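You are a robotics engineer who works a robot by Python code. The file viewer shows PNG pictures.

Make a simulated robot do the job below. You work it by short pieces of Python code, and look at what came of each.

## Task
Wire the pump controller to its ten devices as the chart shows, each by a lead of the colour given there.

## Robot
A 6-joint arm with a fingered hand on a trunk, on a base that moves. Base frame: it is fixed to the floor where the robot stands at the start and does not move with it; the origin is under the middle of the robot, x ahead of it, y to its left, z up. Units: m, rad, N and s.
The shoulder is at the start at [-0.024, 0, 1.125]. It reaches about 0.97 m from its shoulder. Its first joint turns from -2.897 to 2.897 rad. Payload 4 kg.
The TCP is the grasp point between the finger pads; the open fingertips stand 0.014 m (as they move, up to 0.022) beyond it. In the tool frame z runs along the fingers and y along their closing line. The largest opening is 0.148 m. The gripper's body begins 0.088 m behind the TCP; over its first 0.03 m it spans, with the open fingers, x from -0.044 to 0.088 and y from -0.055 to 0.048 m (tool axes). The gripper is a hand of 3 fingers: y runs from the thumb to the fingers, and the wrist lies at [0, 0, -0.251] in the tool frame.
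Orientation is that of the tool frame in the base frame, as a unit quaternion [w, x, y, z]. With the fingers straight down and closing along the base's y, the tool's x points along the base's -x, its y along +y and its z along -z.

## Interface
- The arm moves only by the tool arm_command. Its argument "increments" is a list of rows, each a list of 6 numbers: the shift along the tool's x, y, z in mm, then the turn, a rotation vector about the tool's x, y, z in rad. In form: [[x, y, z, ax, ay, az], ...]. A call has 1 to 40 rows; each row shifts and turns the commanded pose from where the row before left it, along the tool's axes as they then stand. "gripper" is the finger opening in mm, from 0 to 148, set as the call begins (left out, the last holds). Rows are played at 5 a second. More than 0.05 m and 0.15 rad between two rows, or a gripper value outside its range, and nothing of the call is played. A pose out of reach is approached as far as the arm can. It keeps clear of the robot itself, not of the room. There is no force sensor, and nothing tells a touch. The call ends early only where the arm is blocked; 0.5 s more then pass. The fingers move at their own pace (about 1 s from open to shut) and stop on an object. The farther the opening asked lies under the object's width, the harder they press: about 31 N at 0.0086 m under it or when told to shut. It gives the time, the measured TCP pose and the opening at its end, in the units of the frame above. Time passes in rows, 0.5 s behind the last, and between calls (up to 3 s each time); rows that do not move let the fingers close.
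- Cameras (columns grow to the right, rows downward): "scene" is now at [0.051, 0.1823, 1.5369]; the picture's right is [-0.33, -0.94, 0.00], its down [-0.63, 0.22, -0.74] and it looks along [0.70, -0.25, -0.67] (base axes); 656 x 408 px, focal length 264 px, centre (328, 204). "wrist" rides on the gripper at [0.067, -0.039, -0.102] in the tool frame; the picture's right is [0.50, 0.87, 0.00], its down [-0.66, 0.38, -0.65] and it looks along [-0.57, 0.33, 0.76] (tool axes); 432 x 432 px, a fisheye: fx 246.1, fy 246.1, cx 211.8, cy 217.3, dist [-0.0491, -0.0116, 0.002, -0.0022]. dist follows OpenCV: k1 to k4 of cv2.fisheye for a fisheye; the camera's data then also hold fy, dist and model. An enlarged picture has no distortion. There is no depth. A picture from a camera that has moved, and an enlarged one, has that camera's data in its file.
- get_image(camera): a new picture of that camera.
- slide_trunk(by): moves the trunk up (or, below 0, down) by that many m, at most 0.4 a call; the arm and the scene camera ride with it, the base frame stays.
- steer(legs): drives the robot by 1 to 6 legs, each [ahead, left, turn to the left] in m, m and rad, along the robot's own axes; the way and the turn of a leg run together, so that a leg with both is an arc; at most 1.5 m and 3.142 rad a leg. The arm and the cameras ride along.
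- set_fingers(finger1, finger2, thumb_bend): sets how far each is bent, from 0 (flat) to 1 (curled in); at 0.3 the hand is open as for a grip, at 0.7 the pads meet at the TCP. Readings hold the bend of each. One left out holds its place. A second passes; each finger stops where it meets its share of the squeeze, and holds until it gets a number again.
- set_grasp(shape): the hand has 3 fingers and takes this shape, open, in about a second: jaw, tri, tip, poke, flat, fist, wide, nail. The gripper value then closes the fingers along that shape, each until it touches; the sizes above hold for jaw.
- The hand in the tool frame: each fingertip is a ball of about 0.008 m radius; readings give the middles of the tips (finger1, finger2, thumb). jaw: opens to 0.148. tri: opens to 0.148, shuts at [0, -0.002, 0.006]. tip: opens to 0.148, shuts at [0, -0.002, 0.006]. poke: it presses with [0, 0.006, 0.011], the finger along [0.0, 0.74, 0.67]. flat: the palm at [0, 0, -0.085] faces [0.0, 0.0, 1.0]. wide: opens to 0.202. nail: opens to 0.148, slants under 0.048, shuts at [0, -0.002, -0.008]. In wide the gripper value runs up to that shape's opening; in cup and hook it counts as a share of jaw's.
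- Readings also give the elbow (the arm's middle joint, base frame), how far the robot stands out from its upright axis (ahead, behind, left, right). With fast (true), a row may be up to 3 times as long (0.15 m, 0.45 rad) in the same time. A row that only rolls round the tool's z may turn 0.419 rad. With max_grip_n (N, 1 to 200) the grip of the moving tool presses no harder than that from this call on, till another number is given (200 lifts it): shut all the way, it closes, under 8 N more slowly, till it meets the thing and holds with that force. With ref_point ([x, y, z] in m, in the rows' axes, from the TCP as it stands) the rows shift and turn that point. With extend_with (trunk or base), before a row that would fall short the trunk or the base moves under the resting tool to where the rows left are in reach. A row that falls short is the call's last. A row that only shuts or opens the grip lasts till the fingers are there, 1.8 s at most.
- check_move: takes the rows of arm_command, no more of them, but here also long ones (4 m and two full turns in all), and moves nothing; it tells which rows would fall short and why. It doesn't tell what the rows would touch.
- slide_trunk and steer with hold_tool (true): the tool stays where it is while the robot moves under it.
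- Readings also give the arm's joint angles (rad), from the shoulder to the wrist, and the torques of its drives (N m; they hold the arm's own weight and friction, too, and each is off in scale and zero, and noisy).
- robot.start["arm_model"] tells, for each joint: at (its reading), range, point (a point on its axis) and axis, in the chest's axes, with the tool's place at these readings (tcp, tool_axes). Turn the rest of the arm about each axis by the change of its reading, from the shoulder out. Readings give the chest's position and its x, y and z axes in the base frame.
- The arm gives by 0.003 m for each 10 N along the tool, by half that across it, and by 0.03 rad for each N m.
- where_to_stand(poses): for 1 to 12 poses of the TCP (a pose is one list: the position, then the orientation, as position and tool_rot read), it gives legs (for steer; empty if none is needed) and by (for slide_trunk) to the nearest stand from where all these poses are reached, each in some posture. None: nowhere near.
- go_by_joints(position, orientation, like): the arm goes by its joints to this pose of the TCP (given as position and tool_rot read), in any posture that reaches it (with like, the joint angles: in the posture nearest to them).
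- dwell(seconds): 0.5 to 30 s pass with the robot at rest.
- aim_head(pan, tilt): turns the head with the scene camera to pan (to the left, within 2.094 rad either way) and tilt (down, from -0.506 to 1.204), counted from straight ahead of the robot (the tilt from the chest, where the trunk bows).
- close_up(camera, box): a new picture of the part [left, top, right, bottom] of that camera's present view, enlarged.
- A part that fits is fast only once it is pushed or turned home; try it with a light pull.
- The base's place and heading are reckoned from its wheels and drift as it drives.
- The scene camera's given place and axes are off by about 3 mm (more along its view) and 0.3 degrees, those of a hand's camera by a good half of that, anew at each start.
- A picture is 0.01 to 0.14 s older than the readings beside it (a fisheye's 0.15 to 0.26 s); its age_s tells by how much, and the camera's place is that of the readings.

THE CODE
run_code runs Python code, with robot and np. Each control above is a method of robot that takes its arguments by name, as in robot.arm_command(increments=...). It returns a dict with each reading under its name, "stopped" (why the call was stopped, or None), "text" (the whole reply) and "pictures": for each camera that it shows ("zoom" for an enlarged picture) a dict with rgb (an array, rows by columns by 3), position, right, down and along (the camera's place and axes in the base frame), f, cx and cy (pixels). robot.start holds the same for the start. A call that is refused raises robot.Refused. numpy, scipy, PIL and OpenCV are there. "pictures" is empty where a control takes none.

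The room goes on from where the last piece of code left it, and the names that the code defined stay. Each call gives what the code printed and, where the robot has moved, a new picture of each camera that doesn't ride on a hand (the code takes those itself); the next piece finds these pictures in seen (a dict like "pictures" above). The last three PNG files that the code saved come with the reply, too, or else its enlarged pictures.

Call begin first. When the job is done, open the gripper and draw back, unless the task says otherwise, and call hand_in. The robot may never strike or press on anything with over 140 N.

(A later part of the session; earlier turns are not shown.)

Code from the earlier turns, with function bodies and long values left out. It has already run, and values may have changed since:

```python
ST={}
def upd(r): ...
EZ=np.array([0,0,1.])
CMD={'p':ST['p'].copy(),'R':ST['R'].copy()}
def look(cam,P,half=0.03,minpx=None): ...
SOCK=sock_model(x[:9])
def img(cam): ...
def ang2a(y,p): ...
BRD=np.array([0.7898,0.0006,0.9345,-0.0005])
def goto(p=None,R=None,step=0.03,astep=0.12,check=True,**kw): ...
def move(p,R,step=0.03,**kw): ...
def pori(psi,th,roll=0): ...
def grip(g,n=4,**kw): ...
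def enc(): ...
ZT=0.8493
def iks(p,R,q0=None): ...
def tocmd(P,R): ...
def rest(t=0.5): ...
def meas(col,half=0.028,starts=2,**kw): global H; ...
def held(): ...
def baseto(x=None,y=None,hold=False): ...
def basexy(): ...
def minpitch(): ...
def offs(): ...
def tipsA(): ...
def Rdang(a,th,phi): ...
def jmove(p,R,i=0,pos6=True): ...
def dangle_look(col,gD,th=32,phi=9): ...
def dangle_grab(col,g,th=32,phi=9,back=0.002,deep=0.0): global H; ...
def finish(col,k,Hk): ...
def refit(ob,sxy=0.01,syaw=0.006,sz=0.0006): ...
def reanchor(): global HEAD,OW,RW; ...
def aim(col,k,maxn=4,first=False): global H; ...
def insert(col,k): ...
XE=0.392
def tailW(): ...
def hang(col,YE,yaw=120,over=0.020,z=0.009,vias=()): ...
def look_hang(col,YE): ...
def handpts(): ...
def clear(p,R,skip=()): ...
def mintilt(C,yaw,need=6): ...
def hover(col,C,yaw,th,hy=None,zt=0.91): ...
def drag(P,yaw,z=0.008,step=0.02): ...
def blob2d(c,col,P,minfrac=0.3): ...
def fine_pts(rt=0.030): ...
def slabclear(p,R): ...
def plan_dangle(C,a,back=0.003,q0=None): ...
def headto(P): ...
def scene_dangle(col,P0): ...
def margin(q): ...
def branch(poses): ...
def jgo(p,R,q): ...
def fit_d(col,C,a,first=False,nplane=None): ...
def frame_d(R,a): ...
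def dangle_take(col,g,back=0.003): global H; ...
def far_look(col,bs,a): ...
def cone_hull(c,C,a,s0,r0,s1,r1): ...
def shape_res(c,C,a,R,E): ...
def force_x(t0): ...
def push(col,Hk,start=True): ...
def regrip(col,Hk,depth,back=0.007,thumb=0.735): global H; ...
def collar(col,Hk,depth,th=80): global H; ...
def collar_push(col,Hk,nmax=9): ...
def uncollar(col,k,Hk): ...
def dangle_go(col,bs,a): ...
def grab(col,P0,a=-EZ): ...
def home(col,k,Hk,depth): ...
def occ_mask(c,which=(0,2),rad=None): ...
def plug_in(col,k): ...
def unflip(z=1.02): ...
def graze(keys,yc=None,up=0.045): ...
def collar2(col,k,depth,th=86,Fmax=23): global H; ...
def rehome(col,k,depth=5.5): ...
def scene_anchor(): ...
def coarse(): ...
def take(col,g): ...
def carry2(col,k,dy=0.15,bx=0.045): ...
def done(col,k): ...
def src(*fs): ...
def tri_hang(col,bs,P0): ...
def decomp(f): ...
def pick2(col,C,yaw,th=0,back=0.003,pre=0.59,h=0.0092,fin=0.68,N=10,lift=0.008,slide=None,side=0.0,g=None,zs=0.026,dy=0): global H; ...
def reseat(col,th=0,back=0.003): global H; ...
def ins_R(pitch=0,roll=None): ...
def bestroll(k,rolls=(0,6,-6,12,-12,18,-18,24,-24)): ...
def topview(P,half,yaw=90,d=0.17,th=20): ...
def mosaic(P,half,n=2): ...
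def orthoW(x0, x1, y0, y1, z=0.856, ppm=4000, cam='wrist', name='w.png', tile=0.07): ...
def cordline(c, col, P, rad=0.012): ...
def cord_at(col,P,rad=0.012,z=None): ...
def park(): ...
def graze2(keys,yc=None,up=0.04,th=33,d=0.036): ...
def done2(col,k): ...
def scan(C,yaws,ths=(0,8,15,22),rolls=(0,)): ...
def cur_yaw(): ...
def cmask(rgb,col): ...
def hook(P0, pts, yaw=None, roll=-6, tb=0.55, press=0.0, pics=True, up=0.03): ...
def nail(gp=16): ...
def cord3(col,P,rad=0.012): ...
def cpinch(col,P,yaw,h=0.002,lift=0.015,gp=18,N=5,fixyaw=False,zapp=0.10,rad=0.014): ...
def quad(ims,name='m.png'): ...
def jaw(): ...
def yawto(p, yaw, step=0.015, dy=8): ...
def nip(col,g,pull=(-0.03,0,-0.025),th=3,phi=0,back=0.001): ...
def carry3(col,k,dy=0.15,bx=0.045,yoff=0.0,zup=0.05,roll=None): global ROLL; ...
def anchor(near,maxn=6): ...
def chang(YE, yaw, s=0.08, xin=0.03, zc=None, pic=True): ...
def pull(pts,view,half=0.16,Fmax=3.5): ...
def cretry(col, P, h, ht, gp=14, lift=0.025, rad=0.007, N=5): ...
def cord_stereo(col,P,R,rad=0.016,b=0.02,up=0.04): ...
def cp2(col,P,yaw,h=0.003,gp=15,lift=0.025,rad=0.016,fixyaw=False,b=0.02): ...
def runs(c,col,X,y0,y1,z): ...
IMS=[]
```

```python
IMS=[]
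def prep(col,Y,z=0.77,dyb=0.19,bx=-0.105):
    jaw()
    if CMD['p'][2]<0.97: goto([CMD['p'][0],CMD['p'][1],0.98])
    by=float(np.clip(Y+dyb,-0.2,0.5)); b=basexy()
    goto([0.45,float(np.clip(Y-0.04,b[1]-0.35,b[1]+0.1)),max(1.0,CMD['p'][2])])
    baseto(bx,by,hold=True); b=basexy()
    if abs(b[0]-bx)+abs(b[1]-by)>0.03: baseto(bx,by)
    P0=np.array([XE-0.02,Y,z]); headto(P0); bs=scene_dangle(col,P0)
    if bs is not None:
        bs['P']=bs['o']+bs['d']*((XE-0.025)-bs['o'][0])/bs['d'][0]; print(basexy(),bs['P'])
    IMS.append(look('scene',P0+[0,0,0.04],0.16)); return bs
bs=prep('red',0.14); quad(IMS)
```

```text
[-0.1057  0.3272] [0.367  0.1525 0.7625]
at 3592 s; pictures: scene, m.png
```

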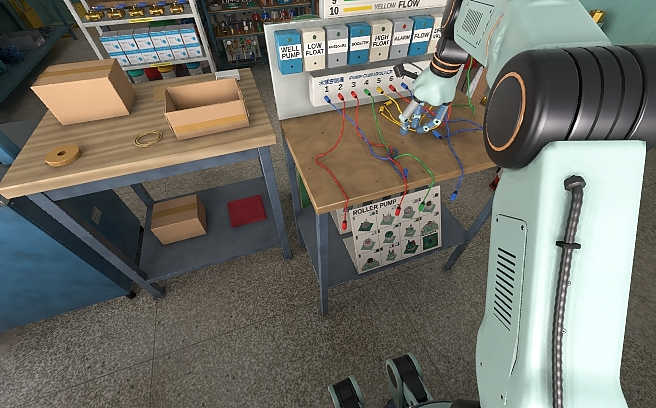

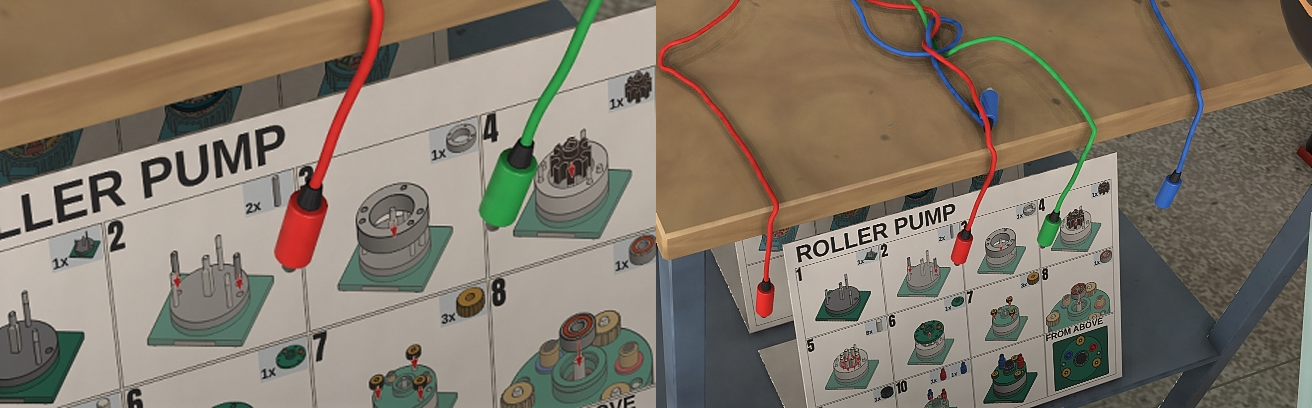

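```python
IMS=[]; GDARK=False; ROLL=0
g=dangle_go('red',bs,-EZ); print(g['C'],g['a'],g.get('ok')); quad(IMS)
```

```text
plan 37 0 23.0 margin 0.08 [ 0.54  0.21  0.    2.48 -0.73 -0.77 -1.24]
 tri [0.3936 0.1287 0.7248] miss 1.5 [ 0.06 -0.03 -1.  ]
 fit True [0.3904 0.1286 0.7287] [-0.01 -0.   -1.  ] 138/147 standoff 1.6
[0.3904 0.1286 0.7287] [-0.0059 -0.0018 -1.    ] True
at 3603 s; pictures: scene, m.png
```

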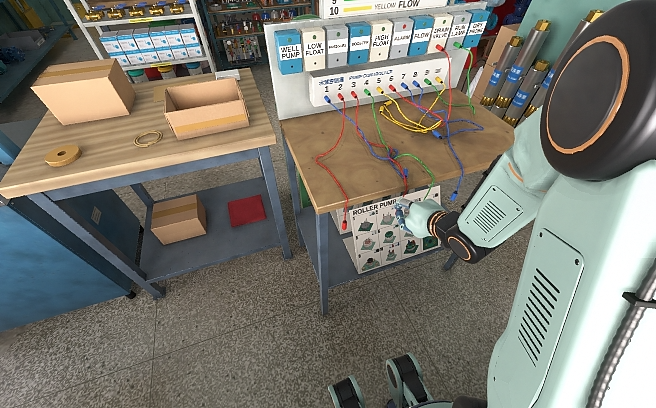

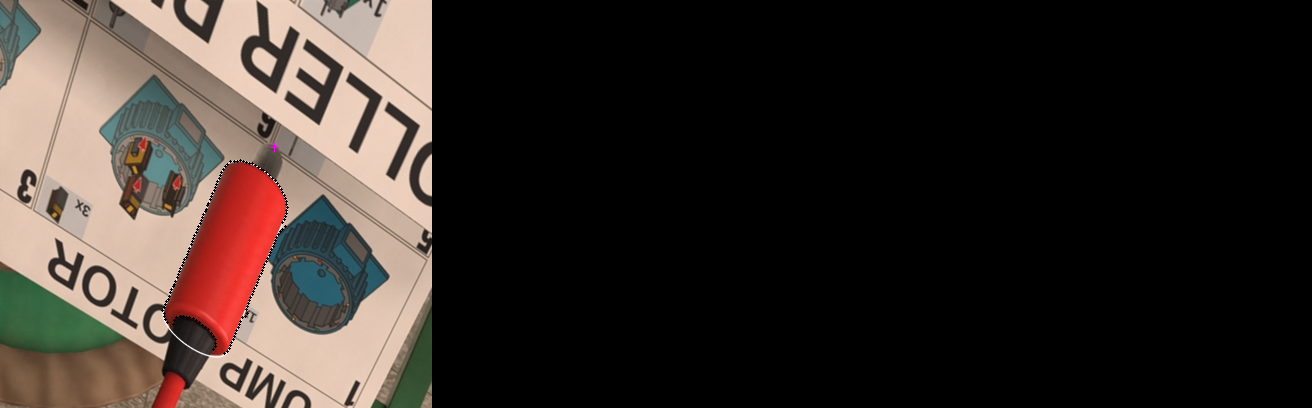

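```python
IMS=[]
th,phi,cl,R,p=plan_dangle(g['C'],g['a']); print(th,phi,cl)
r=take('red',g); print(held(),offs()); quad(IMS)
```

```text
37 0 15.983751346094484
 plan 37 0 16.0
 fit True [0.3902 0.1288 0.7286] [-0.03 -0.01 -1.  ] 176/181 standoff 1.8
 in True th_rel 41.1 beta -0.0 th(-2.0 -14.5 0.7) f2(-7.9 15.1 -4.6) f1(3.3 15.2 4.4) [ 0.2 -1.1 -0.7]
 closed True th_rel 43.3 beta -0.8 th(-1.4 -13.0 -0.6) f2(-8.6 12.0 -4.1) f1(1.3 11.8 7.2)
True [ 7.1698 -4.1427 -0.5957]
at 3612 s; pictures: scene, m.png
```

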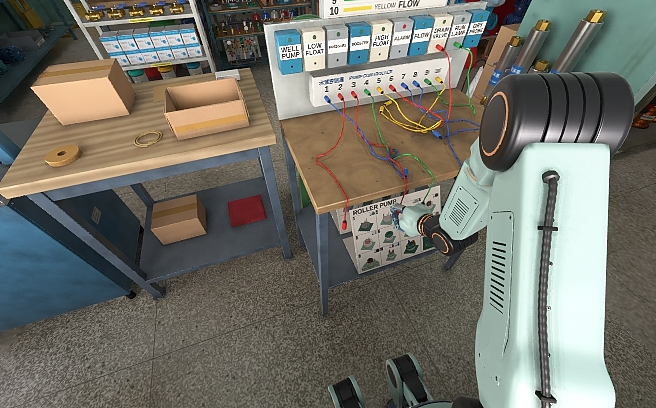

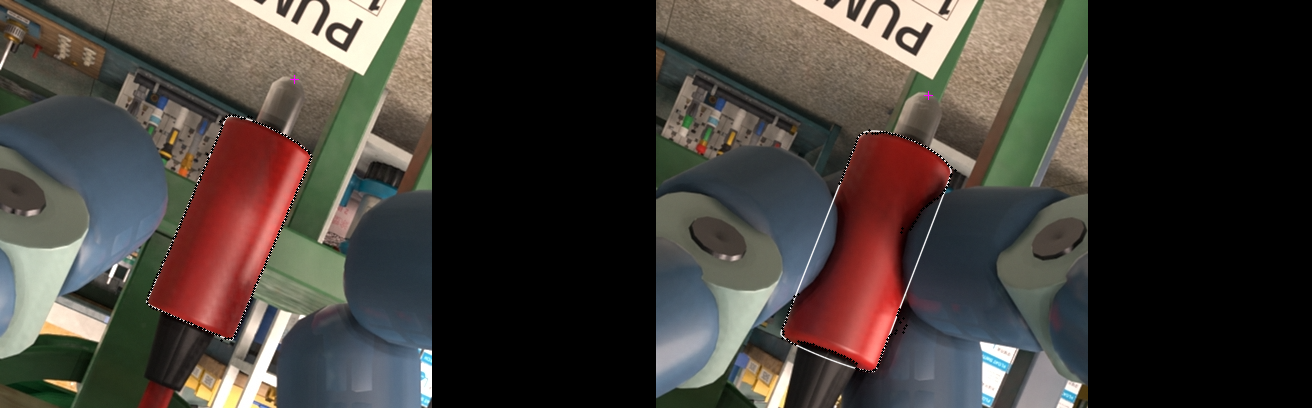

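```python
IMS=[]
goto([0.352,CMD['p'][1],CMD['p'][2]+0.004],check=False)
print(ST['r'].keys())
print({k:v for k,v in ST['r'].items() if 'stand' in k or 'out' in k})
upd(robot.aim_head(pan=1.45,tilt=1.0)); IMS.append(img('scene'))
upd(robot.aim_head(pan=2.09,tilt=1.0)); IMS.append(img('scene'))
headto([0.55,0.2]); quad(IMS); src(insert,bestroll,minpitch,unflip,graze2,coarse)
```

```text
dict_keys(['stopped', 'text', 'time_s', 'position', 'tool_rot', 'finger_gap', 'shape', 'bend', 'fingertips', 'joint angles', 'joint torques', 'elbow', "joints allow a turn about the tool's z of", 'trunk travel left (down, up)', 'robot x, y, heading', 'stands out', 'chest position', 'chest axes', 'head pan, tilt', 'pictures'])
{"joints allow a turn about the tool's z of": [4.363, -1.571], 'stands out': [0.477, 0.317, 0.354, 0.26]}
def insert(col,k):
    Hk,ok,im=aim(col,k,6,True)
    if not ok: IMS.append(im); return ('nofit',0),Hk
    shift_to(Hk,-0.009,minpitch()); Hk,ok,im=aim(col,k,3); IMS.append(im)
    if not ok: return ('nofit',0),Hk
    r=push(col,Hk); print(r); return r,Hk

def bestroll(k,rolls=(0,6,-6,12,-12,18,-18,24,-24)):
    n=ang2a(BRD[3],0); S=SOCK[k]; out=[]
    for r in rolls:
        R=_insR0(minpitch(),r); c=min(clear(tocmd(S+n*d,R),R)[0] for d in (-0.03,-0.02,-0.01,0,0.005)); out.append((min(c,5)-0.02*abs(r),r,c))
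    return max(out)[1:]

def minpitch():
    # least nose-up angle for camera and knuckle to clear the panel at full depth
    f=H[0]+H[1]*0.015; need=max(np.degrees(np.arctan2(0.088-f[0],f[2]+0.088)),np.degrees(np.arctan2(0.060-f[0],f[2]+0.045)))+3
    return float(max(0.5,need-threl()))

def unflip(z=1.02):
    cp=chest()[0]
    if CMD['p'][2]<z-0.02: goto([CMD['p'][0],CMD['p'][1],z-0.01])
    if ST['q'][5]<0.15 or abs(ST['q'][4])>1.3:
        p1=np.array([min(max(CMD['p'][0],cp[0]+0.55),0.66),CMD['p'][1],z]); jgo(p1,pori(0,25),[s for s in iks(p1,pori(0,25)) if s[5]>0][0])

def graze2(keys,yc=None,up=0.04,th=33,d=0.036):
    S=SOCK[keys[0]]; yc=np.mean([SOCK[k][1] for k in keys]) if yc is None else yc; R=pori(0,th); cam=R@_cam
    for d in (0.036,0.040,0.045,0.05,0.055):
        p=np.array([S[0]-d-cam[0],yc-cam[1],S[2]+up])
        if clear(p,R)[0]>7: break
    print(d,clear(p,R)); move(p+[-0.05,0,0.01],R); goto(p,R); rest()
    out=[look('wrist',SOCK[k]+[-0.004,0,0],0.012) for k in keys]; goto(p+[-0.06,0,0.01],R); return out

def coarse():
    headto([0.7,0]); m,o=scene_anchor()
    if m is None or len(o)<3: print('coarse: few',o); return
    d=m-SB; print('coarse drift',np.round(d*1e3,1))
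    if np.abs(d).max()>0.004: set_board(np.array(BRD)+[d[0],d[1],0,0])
at 3619 s; pictures: scene, m.png
```

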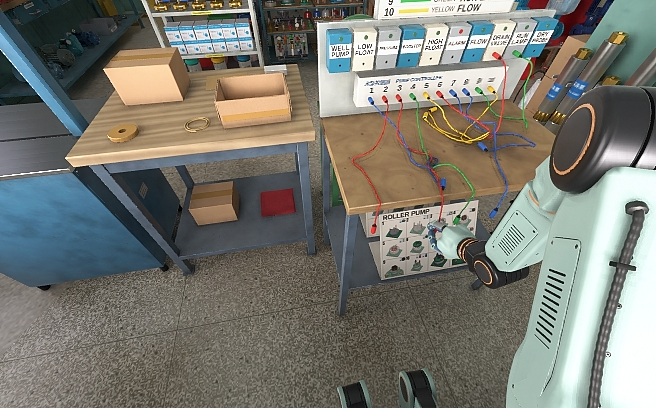

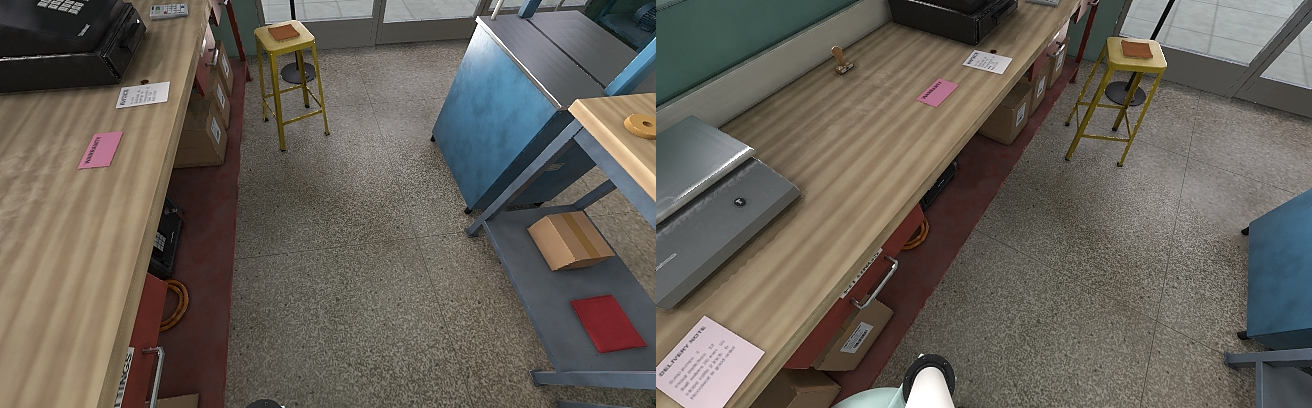

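```python
IMS=[]
def carry3(col,k,dy=0.15,bx=0.045,yoff=0.0,zup=0.05,roll=None,pics=True):
    global ROLL
    n=ang2a(BRD[3],0); S=SOCK[k]; y0=CMD['p'][1]
    if CMD['p'][2]<0.835 or ST['R'][2,2]>-0.85: goto([min(CMD['p'][0]-0.012,0.352),y0,CMD['p'][2]+0.004],check=False)
    goto([CMD['p'][0],y0,0.91],check=False); goto([0.42,y0,0.96])
    y1=y0+np.clip(S[1]-y0,-0.06,0.06); R=pori(0,35); p=np.array([0.51,y1,1.0]); q=[s for s in iks(p,R) if s[5]>0][0]; jgo(p,R,q)
    g,c=meas(col,starts=1); print('carry',g['ok'],enc())
    if pics: headto([0.58,y1]); IMS.append(look('scene',[0.56,y1,0.9],0.2))
    if not held(): raise RuntimeError('lost')
    by=float(np.clip(S[1]+dy,-0.2,0.49)); y2=(y1+S[1]+yoff)/2; goto([0.56,y2,max(1.0,S[2])])
    baseto(bx,by,hold=True); b=basexy()
    if abs(b[0]-bx)+abs(b[1]-by)>0.03: goto([0.58,S[1]+yoff,CMD['p'][2]]); baseto(bx,by,hold=True)
    coarse(); S=SOCK[k]
    g,c=meas(col); print('carry',g['ok'],enc(),basexy())
    ROLL=bestroll(k)[0] if roll is None else roll
    R=ins_R(minpitch()); p=tocmd(S-n*0.04,R); move(p+[-0.07,yoff,zup+0.01],R); goto(p+[-0.012,yoff,zup],R,step=0.015); goto(p+[-0.005,0,zup*0.3],R,step=0.012); goto(p,R,step=0.012); print(ROLL,np.round(ST['q'],2),clear(tocmd(S+n*0.005,R),R))
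    if pics: IMS.append(img('wrist')); IMS.append(look('scene',[0.62,S[1]*0.5,0.92],0.25))
carry3('red','WELL PUMP'); quad(IMS)
```

```text
carry True th_rel 44.3 beta -2.3 th(-1.0 -13.4 -0.2) f2(-8.6 11.4 -3.8) f1(0.7 10.1 7.3)
coarse drift [-1.2 12.3]
carry True th_rel 44.1 beta -3.0 th(-0.8 -13.4 -0.3) f2(-8.6 11.3 -3.9) f1(0.7 10.0 7.2) [0.0556 0.4958]
0 [0.3  0.26 0.   1.38 0.41 0.58 1.08] (np.float64(11.7), 'panel')
at 3644 s; pictures: scene, m.png
```

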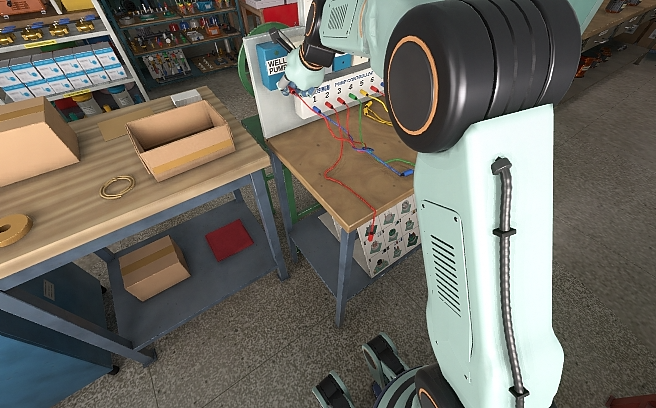

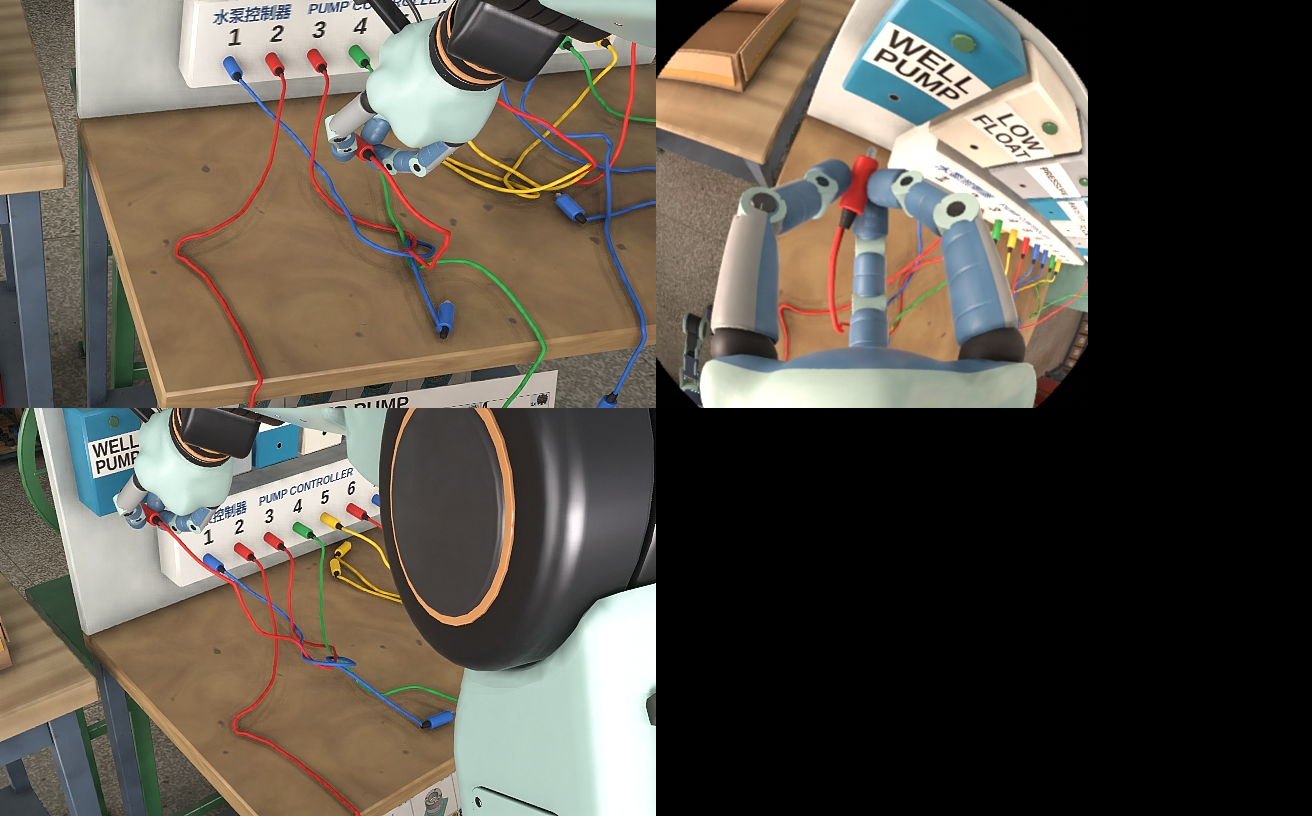

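```python
IMS=[]
ok,Hk=plug_in('red','WELL PUMP'); print(ok); quad(IMS[-4:])
```

```text
aim True 111/132 ['WELL PUMP', 'LOW FLOAT', 'PRESSURE'] [ 5.1 -2.2 -0.5 13. ] res 0.1 tip [-39.8   2.8  -1.3] ang [-0.6 -0.2] th 44.5
aim True 118/129 ['WELL PUMP', 'LOW FLOAT'] [-0.3  0.   0.3  0.1] res 0.1 tip [-10.   -1.6   0.9] ang [0.  0.5] th 44.5
  push True tip [1.4 0.8 0.2] ang [-0.   1.2] F 1.6 ex -0.1 slip 0.2 gap 21.9
  push True tip [2.5 0.6 0.8] ang [0.1 1.9] F 3.0 ex -1.5 slip 0.3 gap 20.7
  push True tip [3.4 0.9 0.8] ang [-0.7  1.6] F 5.0 ex -2.3 slip 1.1 gap 20.1
  push True tip [3.9 0.3 0.5] ang [-0.3  3.6] F 4.7 ex -1.7 slip 3.7 gap 16.9
  push True tip [4.5 0.7 0.2] ang [-0.8  3.8] F 5.5 ex -1.9 slip 5.4 gap 15.8
  push True tip [5.5 0.4 1.2] ang [-1.2  4. ] F 5.4 ex -2.6 slip 6.3 gap 14.6
  push True tip [7.3 1.  0.3] ang [-1.   5.4] F 6.8 ex -1.5 slip 8.1 gap 11.0
('in', np.float64(7.32328107242275))
 loose True [ 4.7 -0.9 -0.1] [-1.   5.3]
  0N/41.9 -1N/40.3 4N/39.7 8N/38.6 12N/38.0 15N/37.9 wig 8N/32.9 17N/33.8 20N/33.4 25N/32.4
final True 140 [9.  1.1 0.5] [1.   0.03 0.07]
True
at 3673 s; pictures: scene, m.png
```

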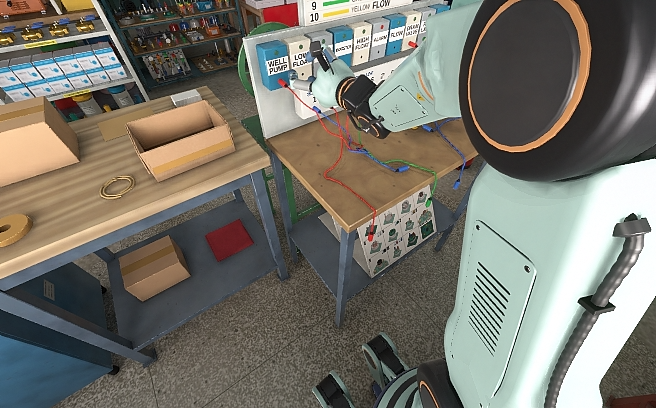

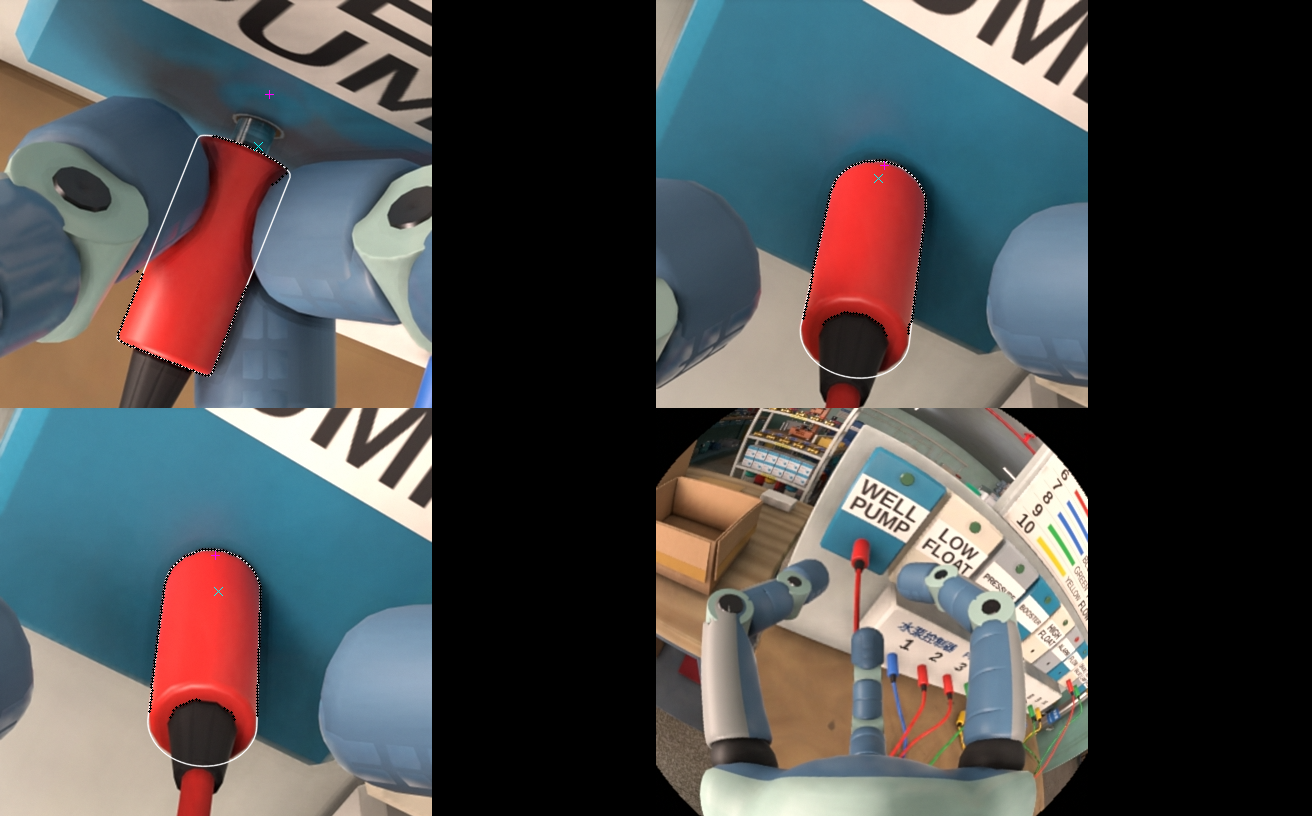

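```python
IMS=[]; ROLL=0
done2('red','WELL PUMP')
goto([0.56,0.25,1.08]); baseto(0.0,0.32,hold=True); move([0.50,0.16,1.0],pori(10,10)); grip(100); rest(); headto([0.55,0.15])
IMS.append(look('scene',[0.55,0.17,0.88],0.22)); quad(IMS)
o=orthoW(0.37,0.68,0.0,0.31,ppm=3000)
```

```text
0.036 (np.float64(12.3), 'panel')
at 3691 s; pictures: scene, m.png, w.png
```

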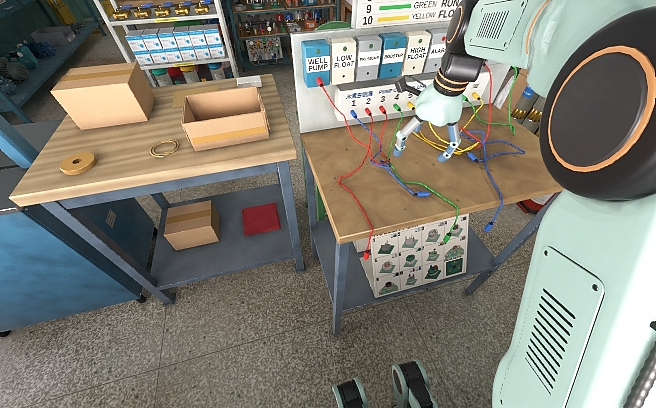

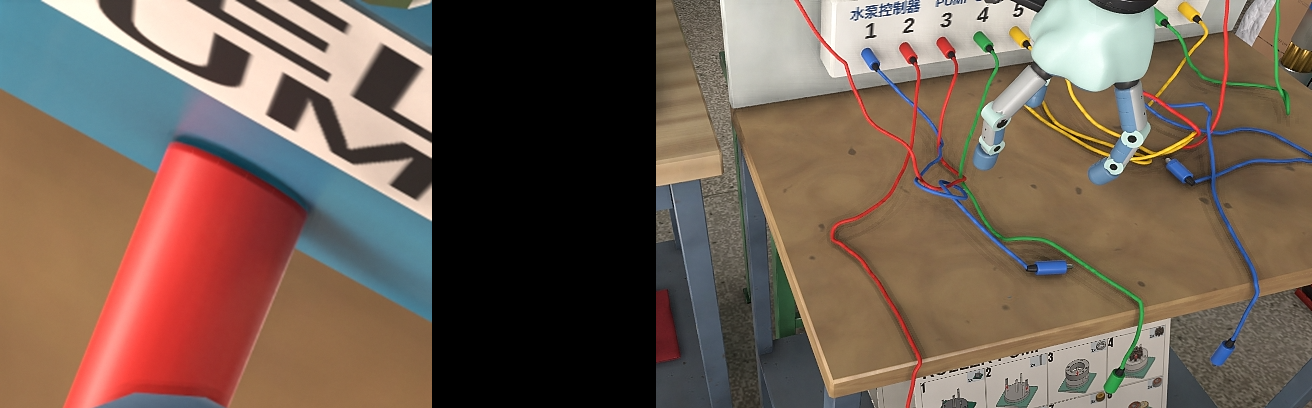

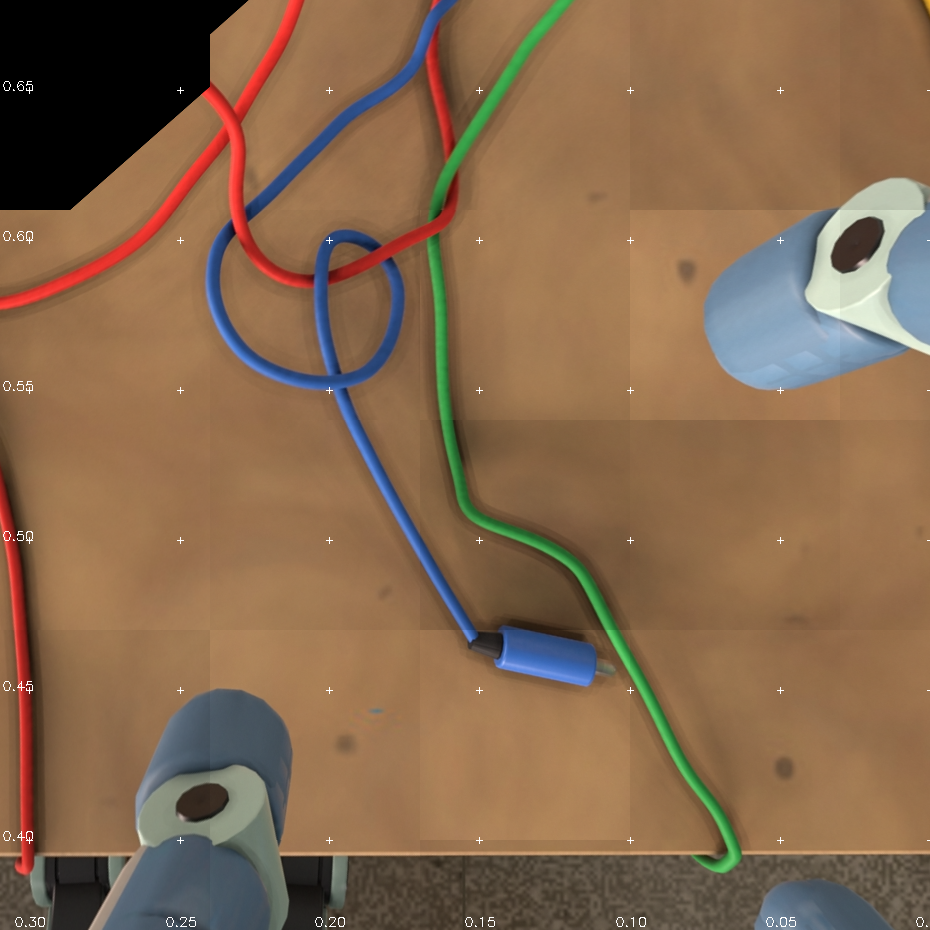

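```python
IMS=[]
ok=cp2('blue',[0.522,0.182],28,h=0.003,rad=0.012); print(ok); quad(IMS[-4:])
```

```text
stereo [0.5281 0.1879 0.8799] h 30.6 yaw 20 dia 4.54 3.93
 cord [0.5283 0.1852 0.8799] yaw 17 dia 3.77
 down [-2.  -0.7  1.4] [30.2 30.  30.3]
 shut [27.2 28.3 27.7]
True
at 3709 s; pictures: scene, m.png
```

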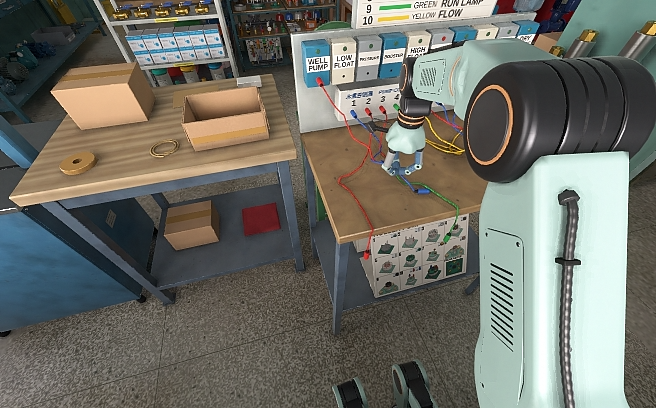

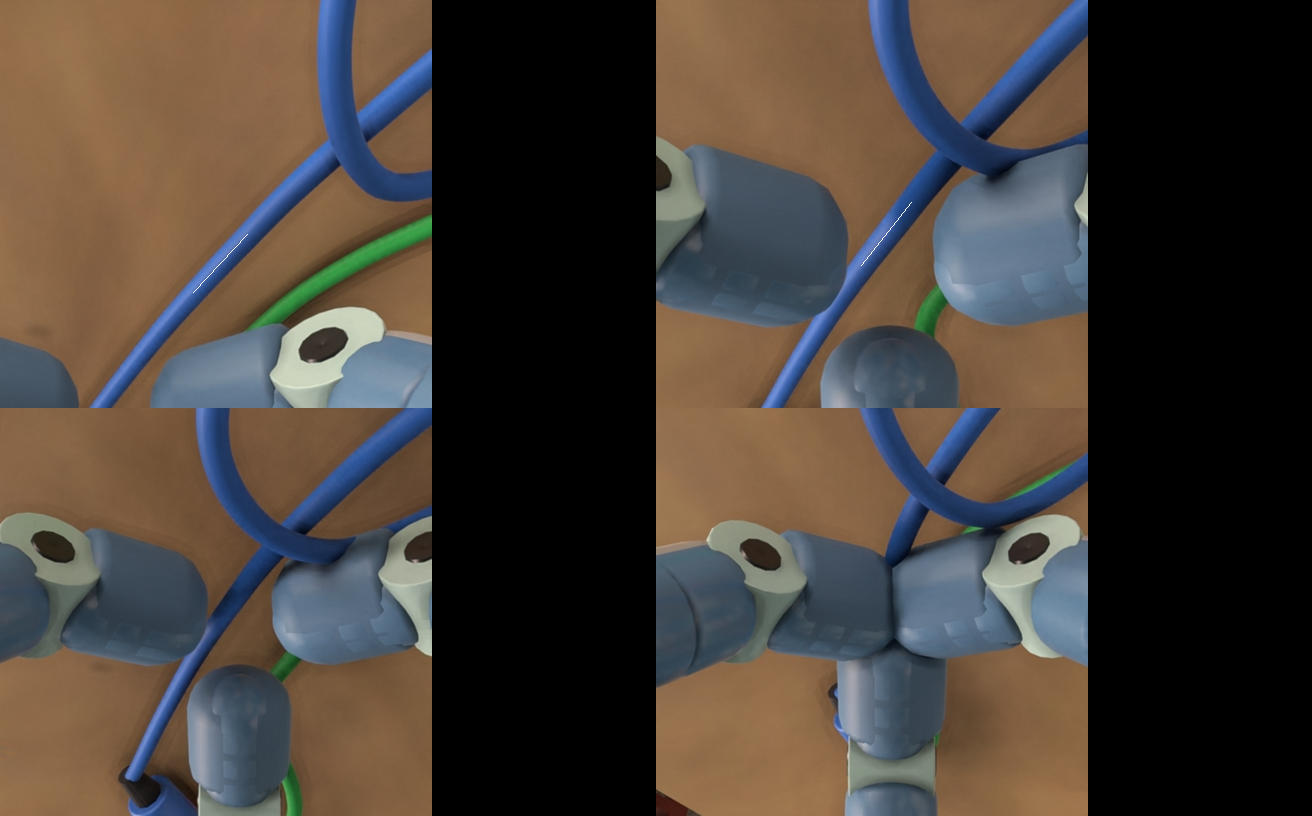

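```python
IMS=[]
pull([(0.50,0.185,0.935,10),(0.46,0.19,0.955,0),(0.425,0.19,0.96,0)],[0.54,0.19,0.9],half=0.17)
IMS.append(img('wrist'))
quad(IMS)
```

```text
(0.5, 0.185, 0.935, 10) [ 0.   0.1 -0.6]
(0.46, 0.19, 0.955, 0) [-0.5 -0.  -1.2]
(0.425, 0.19, 0.96, 0) [-0.7 -0.3 -1.6]
at 3716 s; pictures: scene, m.png
```

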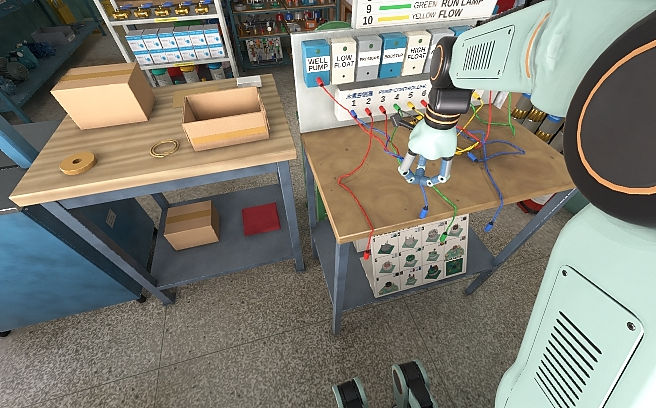

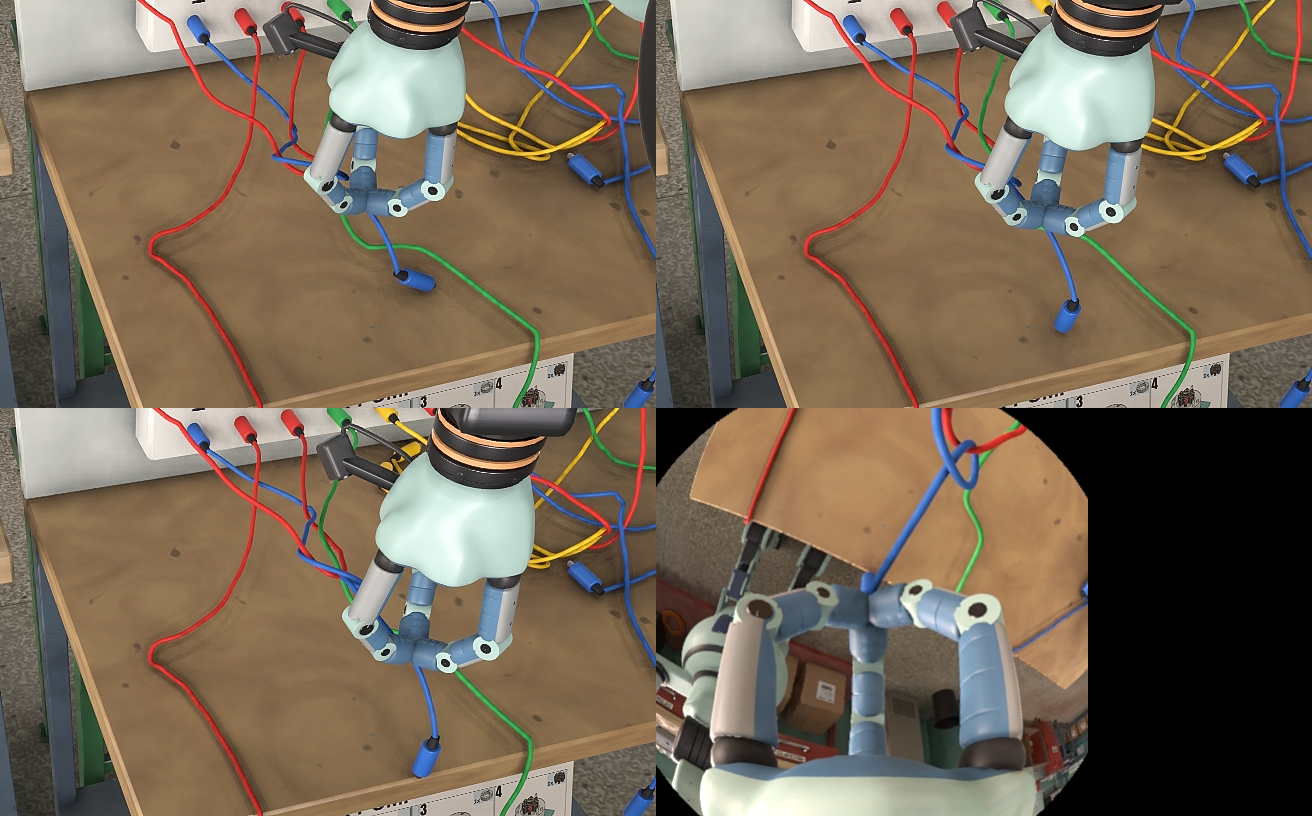

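```python
IMS=[]
baseto(-0.025,None,hold=True)
ok=pull([(0.392,0.19,0.95,0),(0.387,0.19,0.915,0),(0.392,0.19,0.875,0)],[0.54,0.19,0.9],half=0.22,Fmax=3)
IMS.append(img('wrist'))
quad(IMS)
```

```text
(0.392, 0.19, 0.95, 0) [-2.4 -0.2 -1.6]
(0.387, 0.19, 0.915, 0) [-0.8 -0.2 -1.9]
(0.392, 0.19, 0.875, 0) [-0.4 -0.3 -1.3]
at 3723 s; pictures: scene, m.png
```

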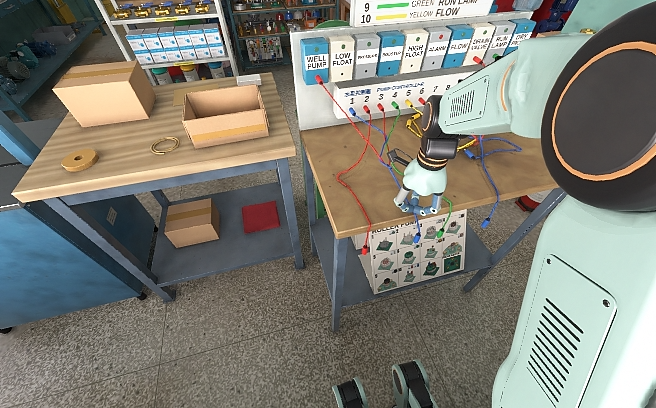

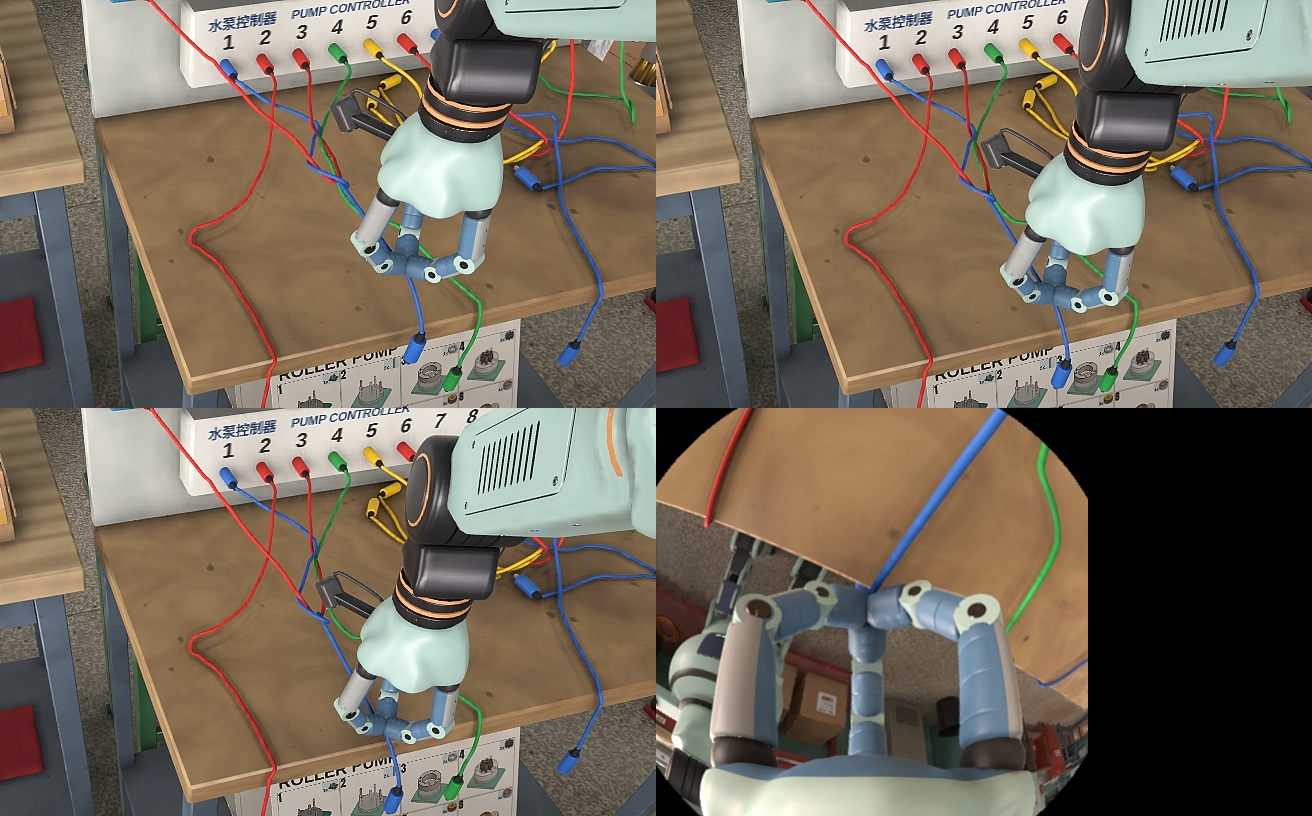

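```python
IMS=[]
yawto([0.398,0.19,ZT+0.006],0,step=0.008)
grip(28); goto(CMD['p']+[0,0,0.014],step=0.008); grip(70); goto(CMD['p']+[0,0,0.03],step=0.008); rest(); IMS.append(img('wrist')); goto(CMD['p']+[0.01,0,0.06]); IMS.append(look('scene',[0.5,0.19,0.87],0.22))
bs=prep('blue',0.185,z=0.785); quad(IMS)
```

```text
[-0.1047  0.374 ] [0.367  0.1875 0.796 ]
at 3744 s; pictures: scene, m.png
```

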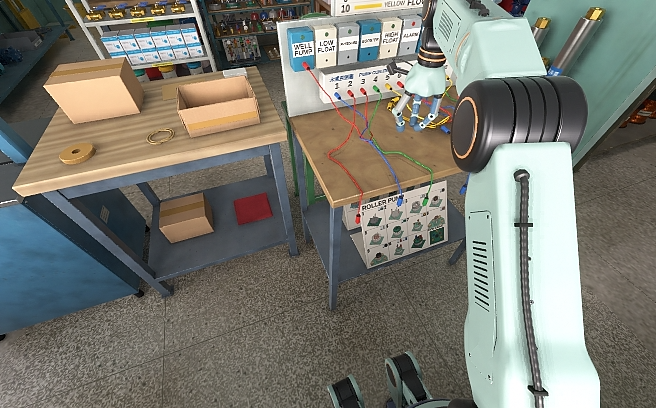

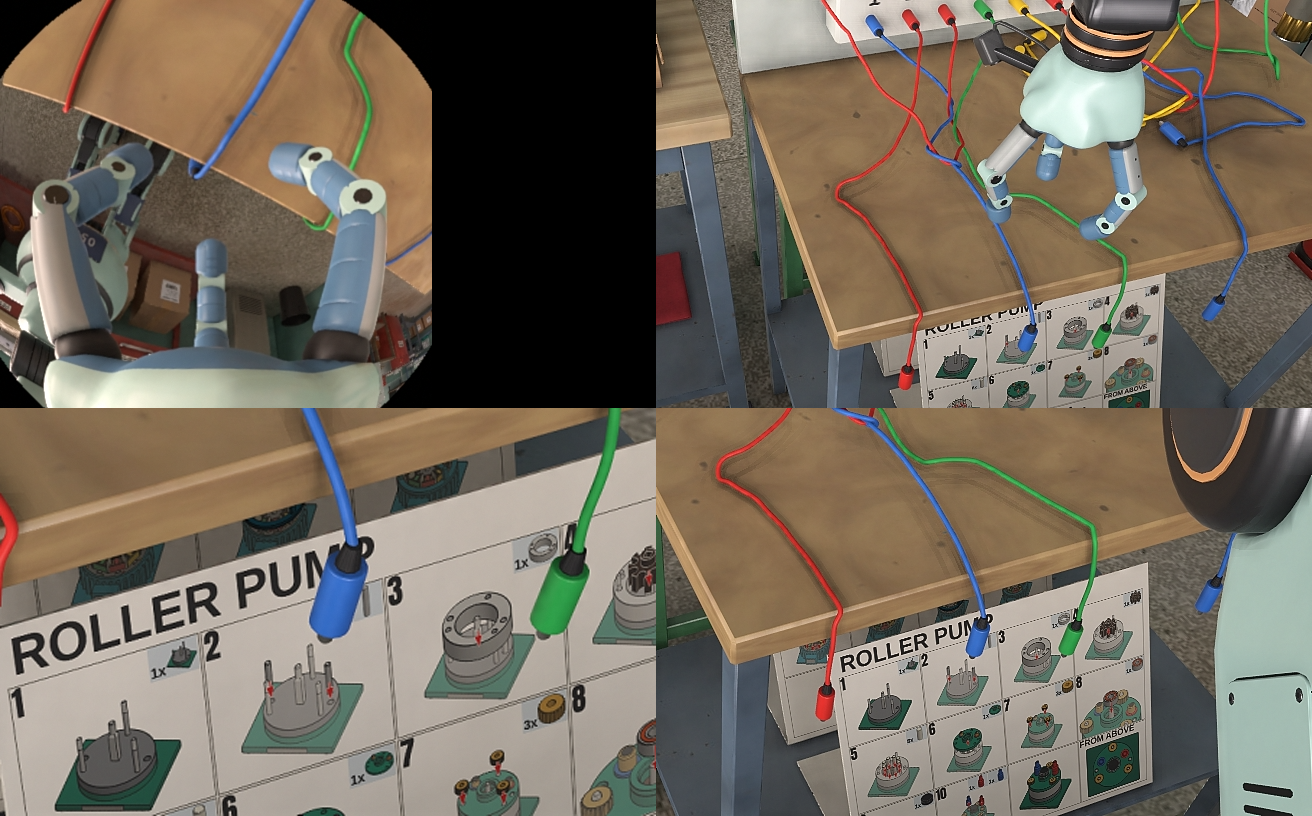

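```python
IMS=[]; GDARK=False; ROLL=0
g=dangle_go('blue',bs,-EZ); print(g['C'],g['a'],g.get('ok')); th,phi,cl,R,p=plan_dangle(g['C'],g['a']); print(th,phi,cl)
if g.get('ok') and cl>1.5:
    r=take('blue',g); print(held(),offs())
quad(IMS[-4:])
```

```text
plan 37 0 13.6 margin 0.10 [ 0.58  0.12  0.    2.45 -0.89 -0.7  -1.09]
 tri [0.3666 0.1873 0.7987] miss 1.8 [ 0.01  0.   -1.  ]
 fit True [0.3639 0.187  0.8016] [-0.01  0.   -1.  ] 159/163 standoff 28.1
[0.3639 0.187  0.8016] [-0.0052  0.0013 -1.    ] True
37 0 16.263657012707274
 plan 37 0 16.3
 fit True [0.3645 0.1874 0.8016] [ 0.01  0.01 -1.  ] 170/177 standoff 27.5
 in True th_rel 37.1 beta 0.1 th(-3.3 -14.9 -0.5) f2(-10.6 14.3 -4.8) f1(2.3 16.2 2.9) [ 0.1 -0.5 -0.1]
 closed True th_rel 37.7 beta 3.4 th(-2.0 -14.4 -1.2) f2(-9.0 10.3 -2.7) f1(3.2 9.5 5.6)
True [ 5.5578 -2.7281 -1.2037]
at 3769 s; pictures: scene, m.png
```

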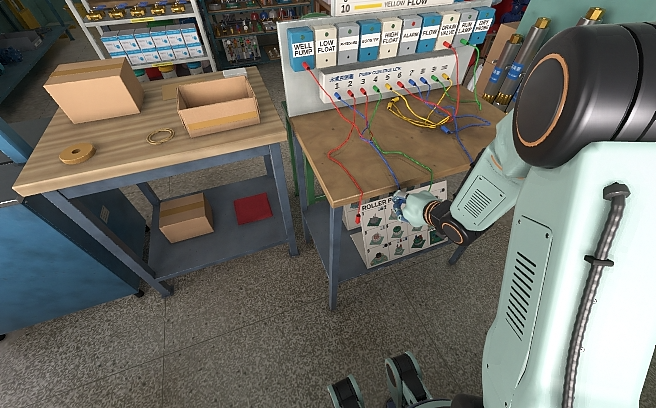

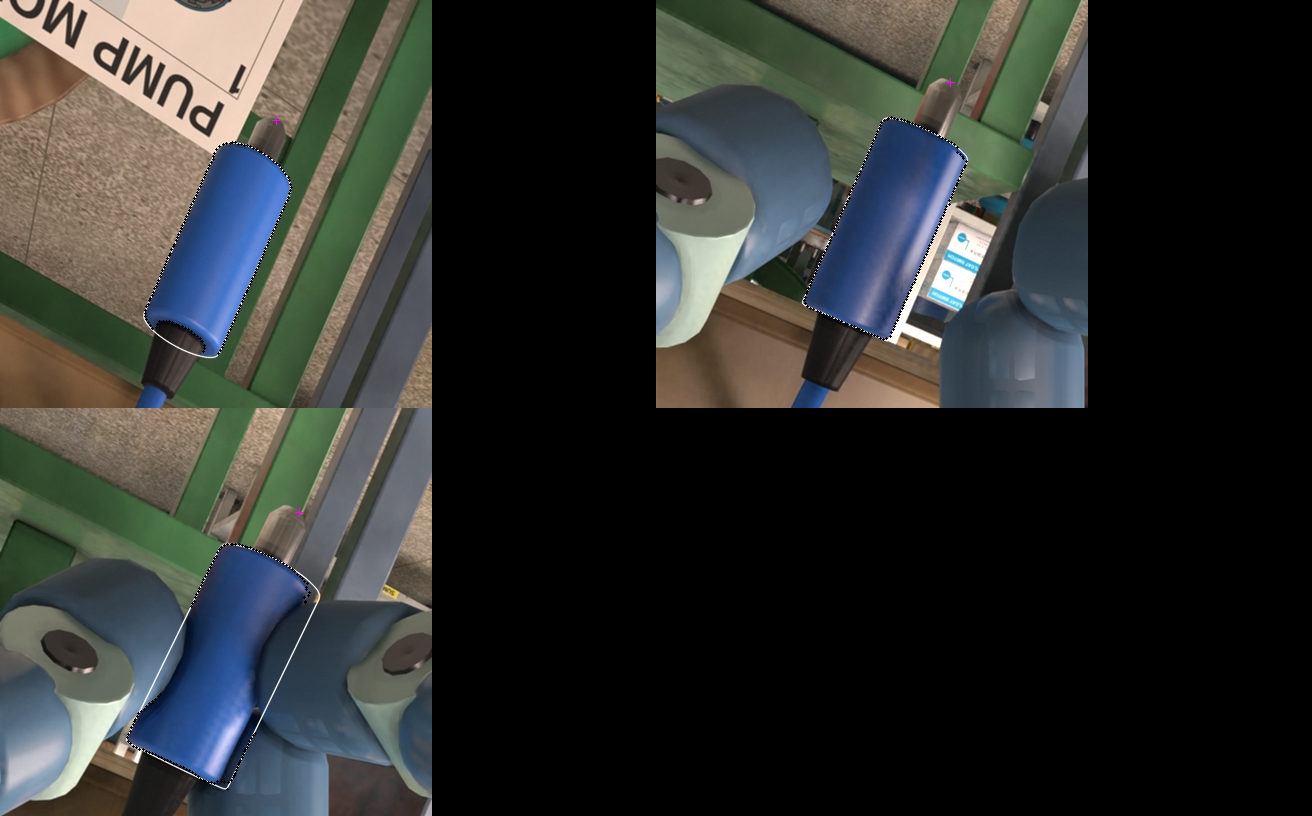

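```python
IMS=[]
carry3('blue','LOW FLOAT'); quad(IMS)
```

```text
carry True th_rel 39.9 beta 2.9 th(-1.7 -12.7 -2.3) f2(-8.0 11.9 -3.8) f1(3.0 11.2 4.6)
coarse drift [-1.3  3.6]
carry True th_rel 40.2 beta 2.6 th(-1.7 -12.7 -2.3) f2(-8.1 11.8 -3.9) f1(2.9 11.3 4.6) [0.0409 0.4148]
0 [0.33 0.35 0.   1.2  0.43 0.75 1.  ] (np.float64(5.7), 'panel')
at 3792 s; pictures: scene, m.png
```

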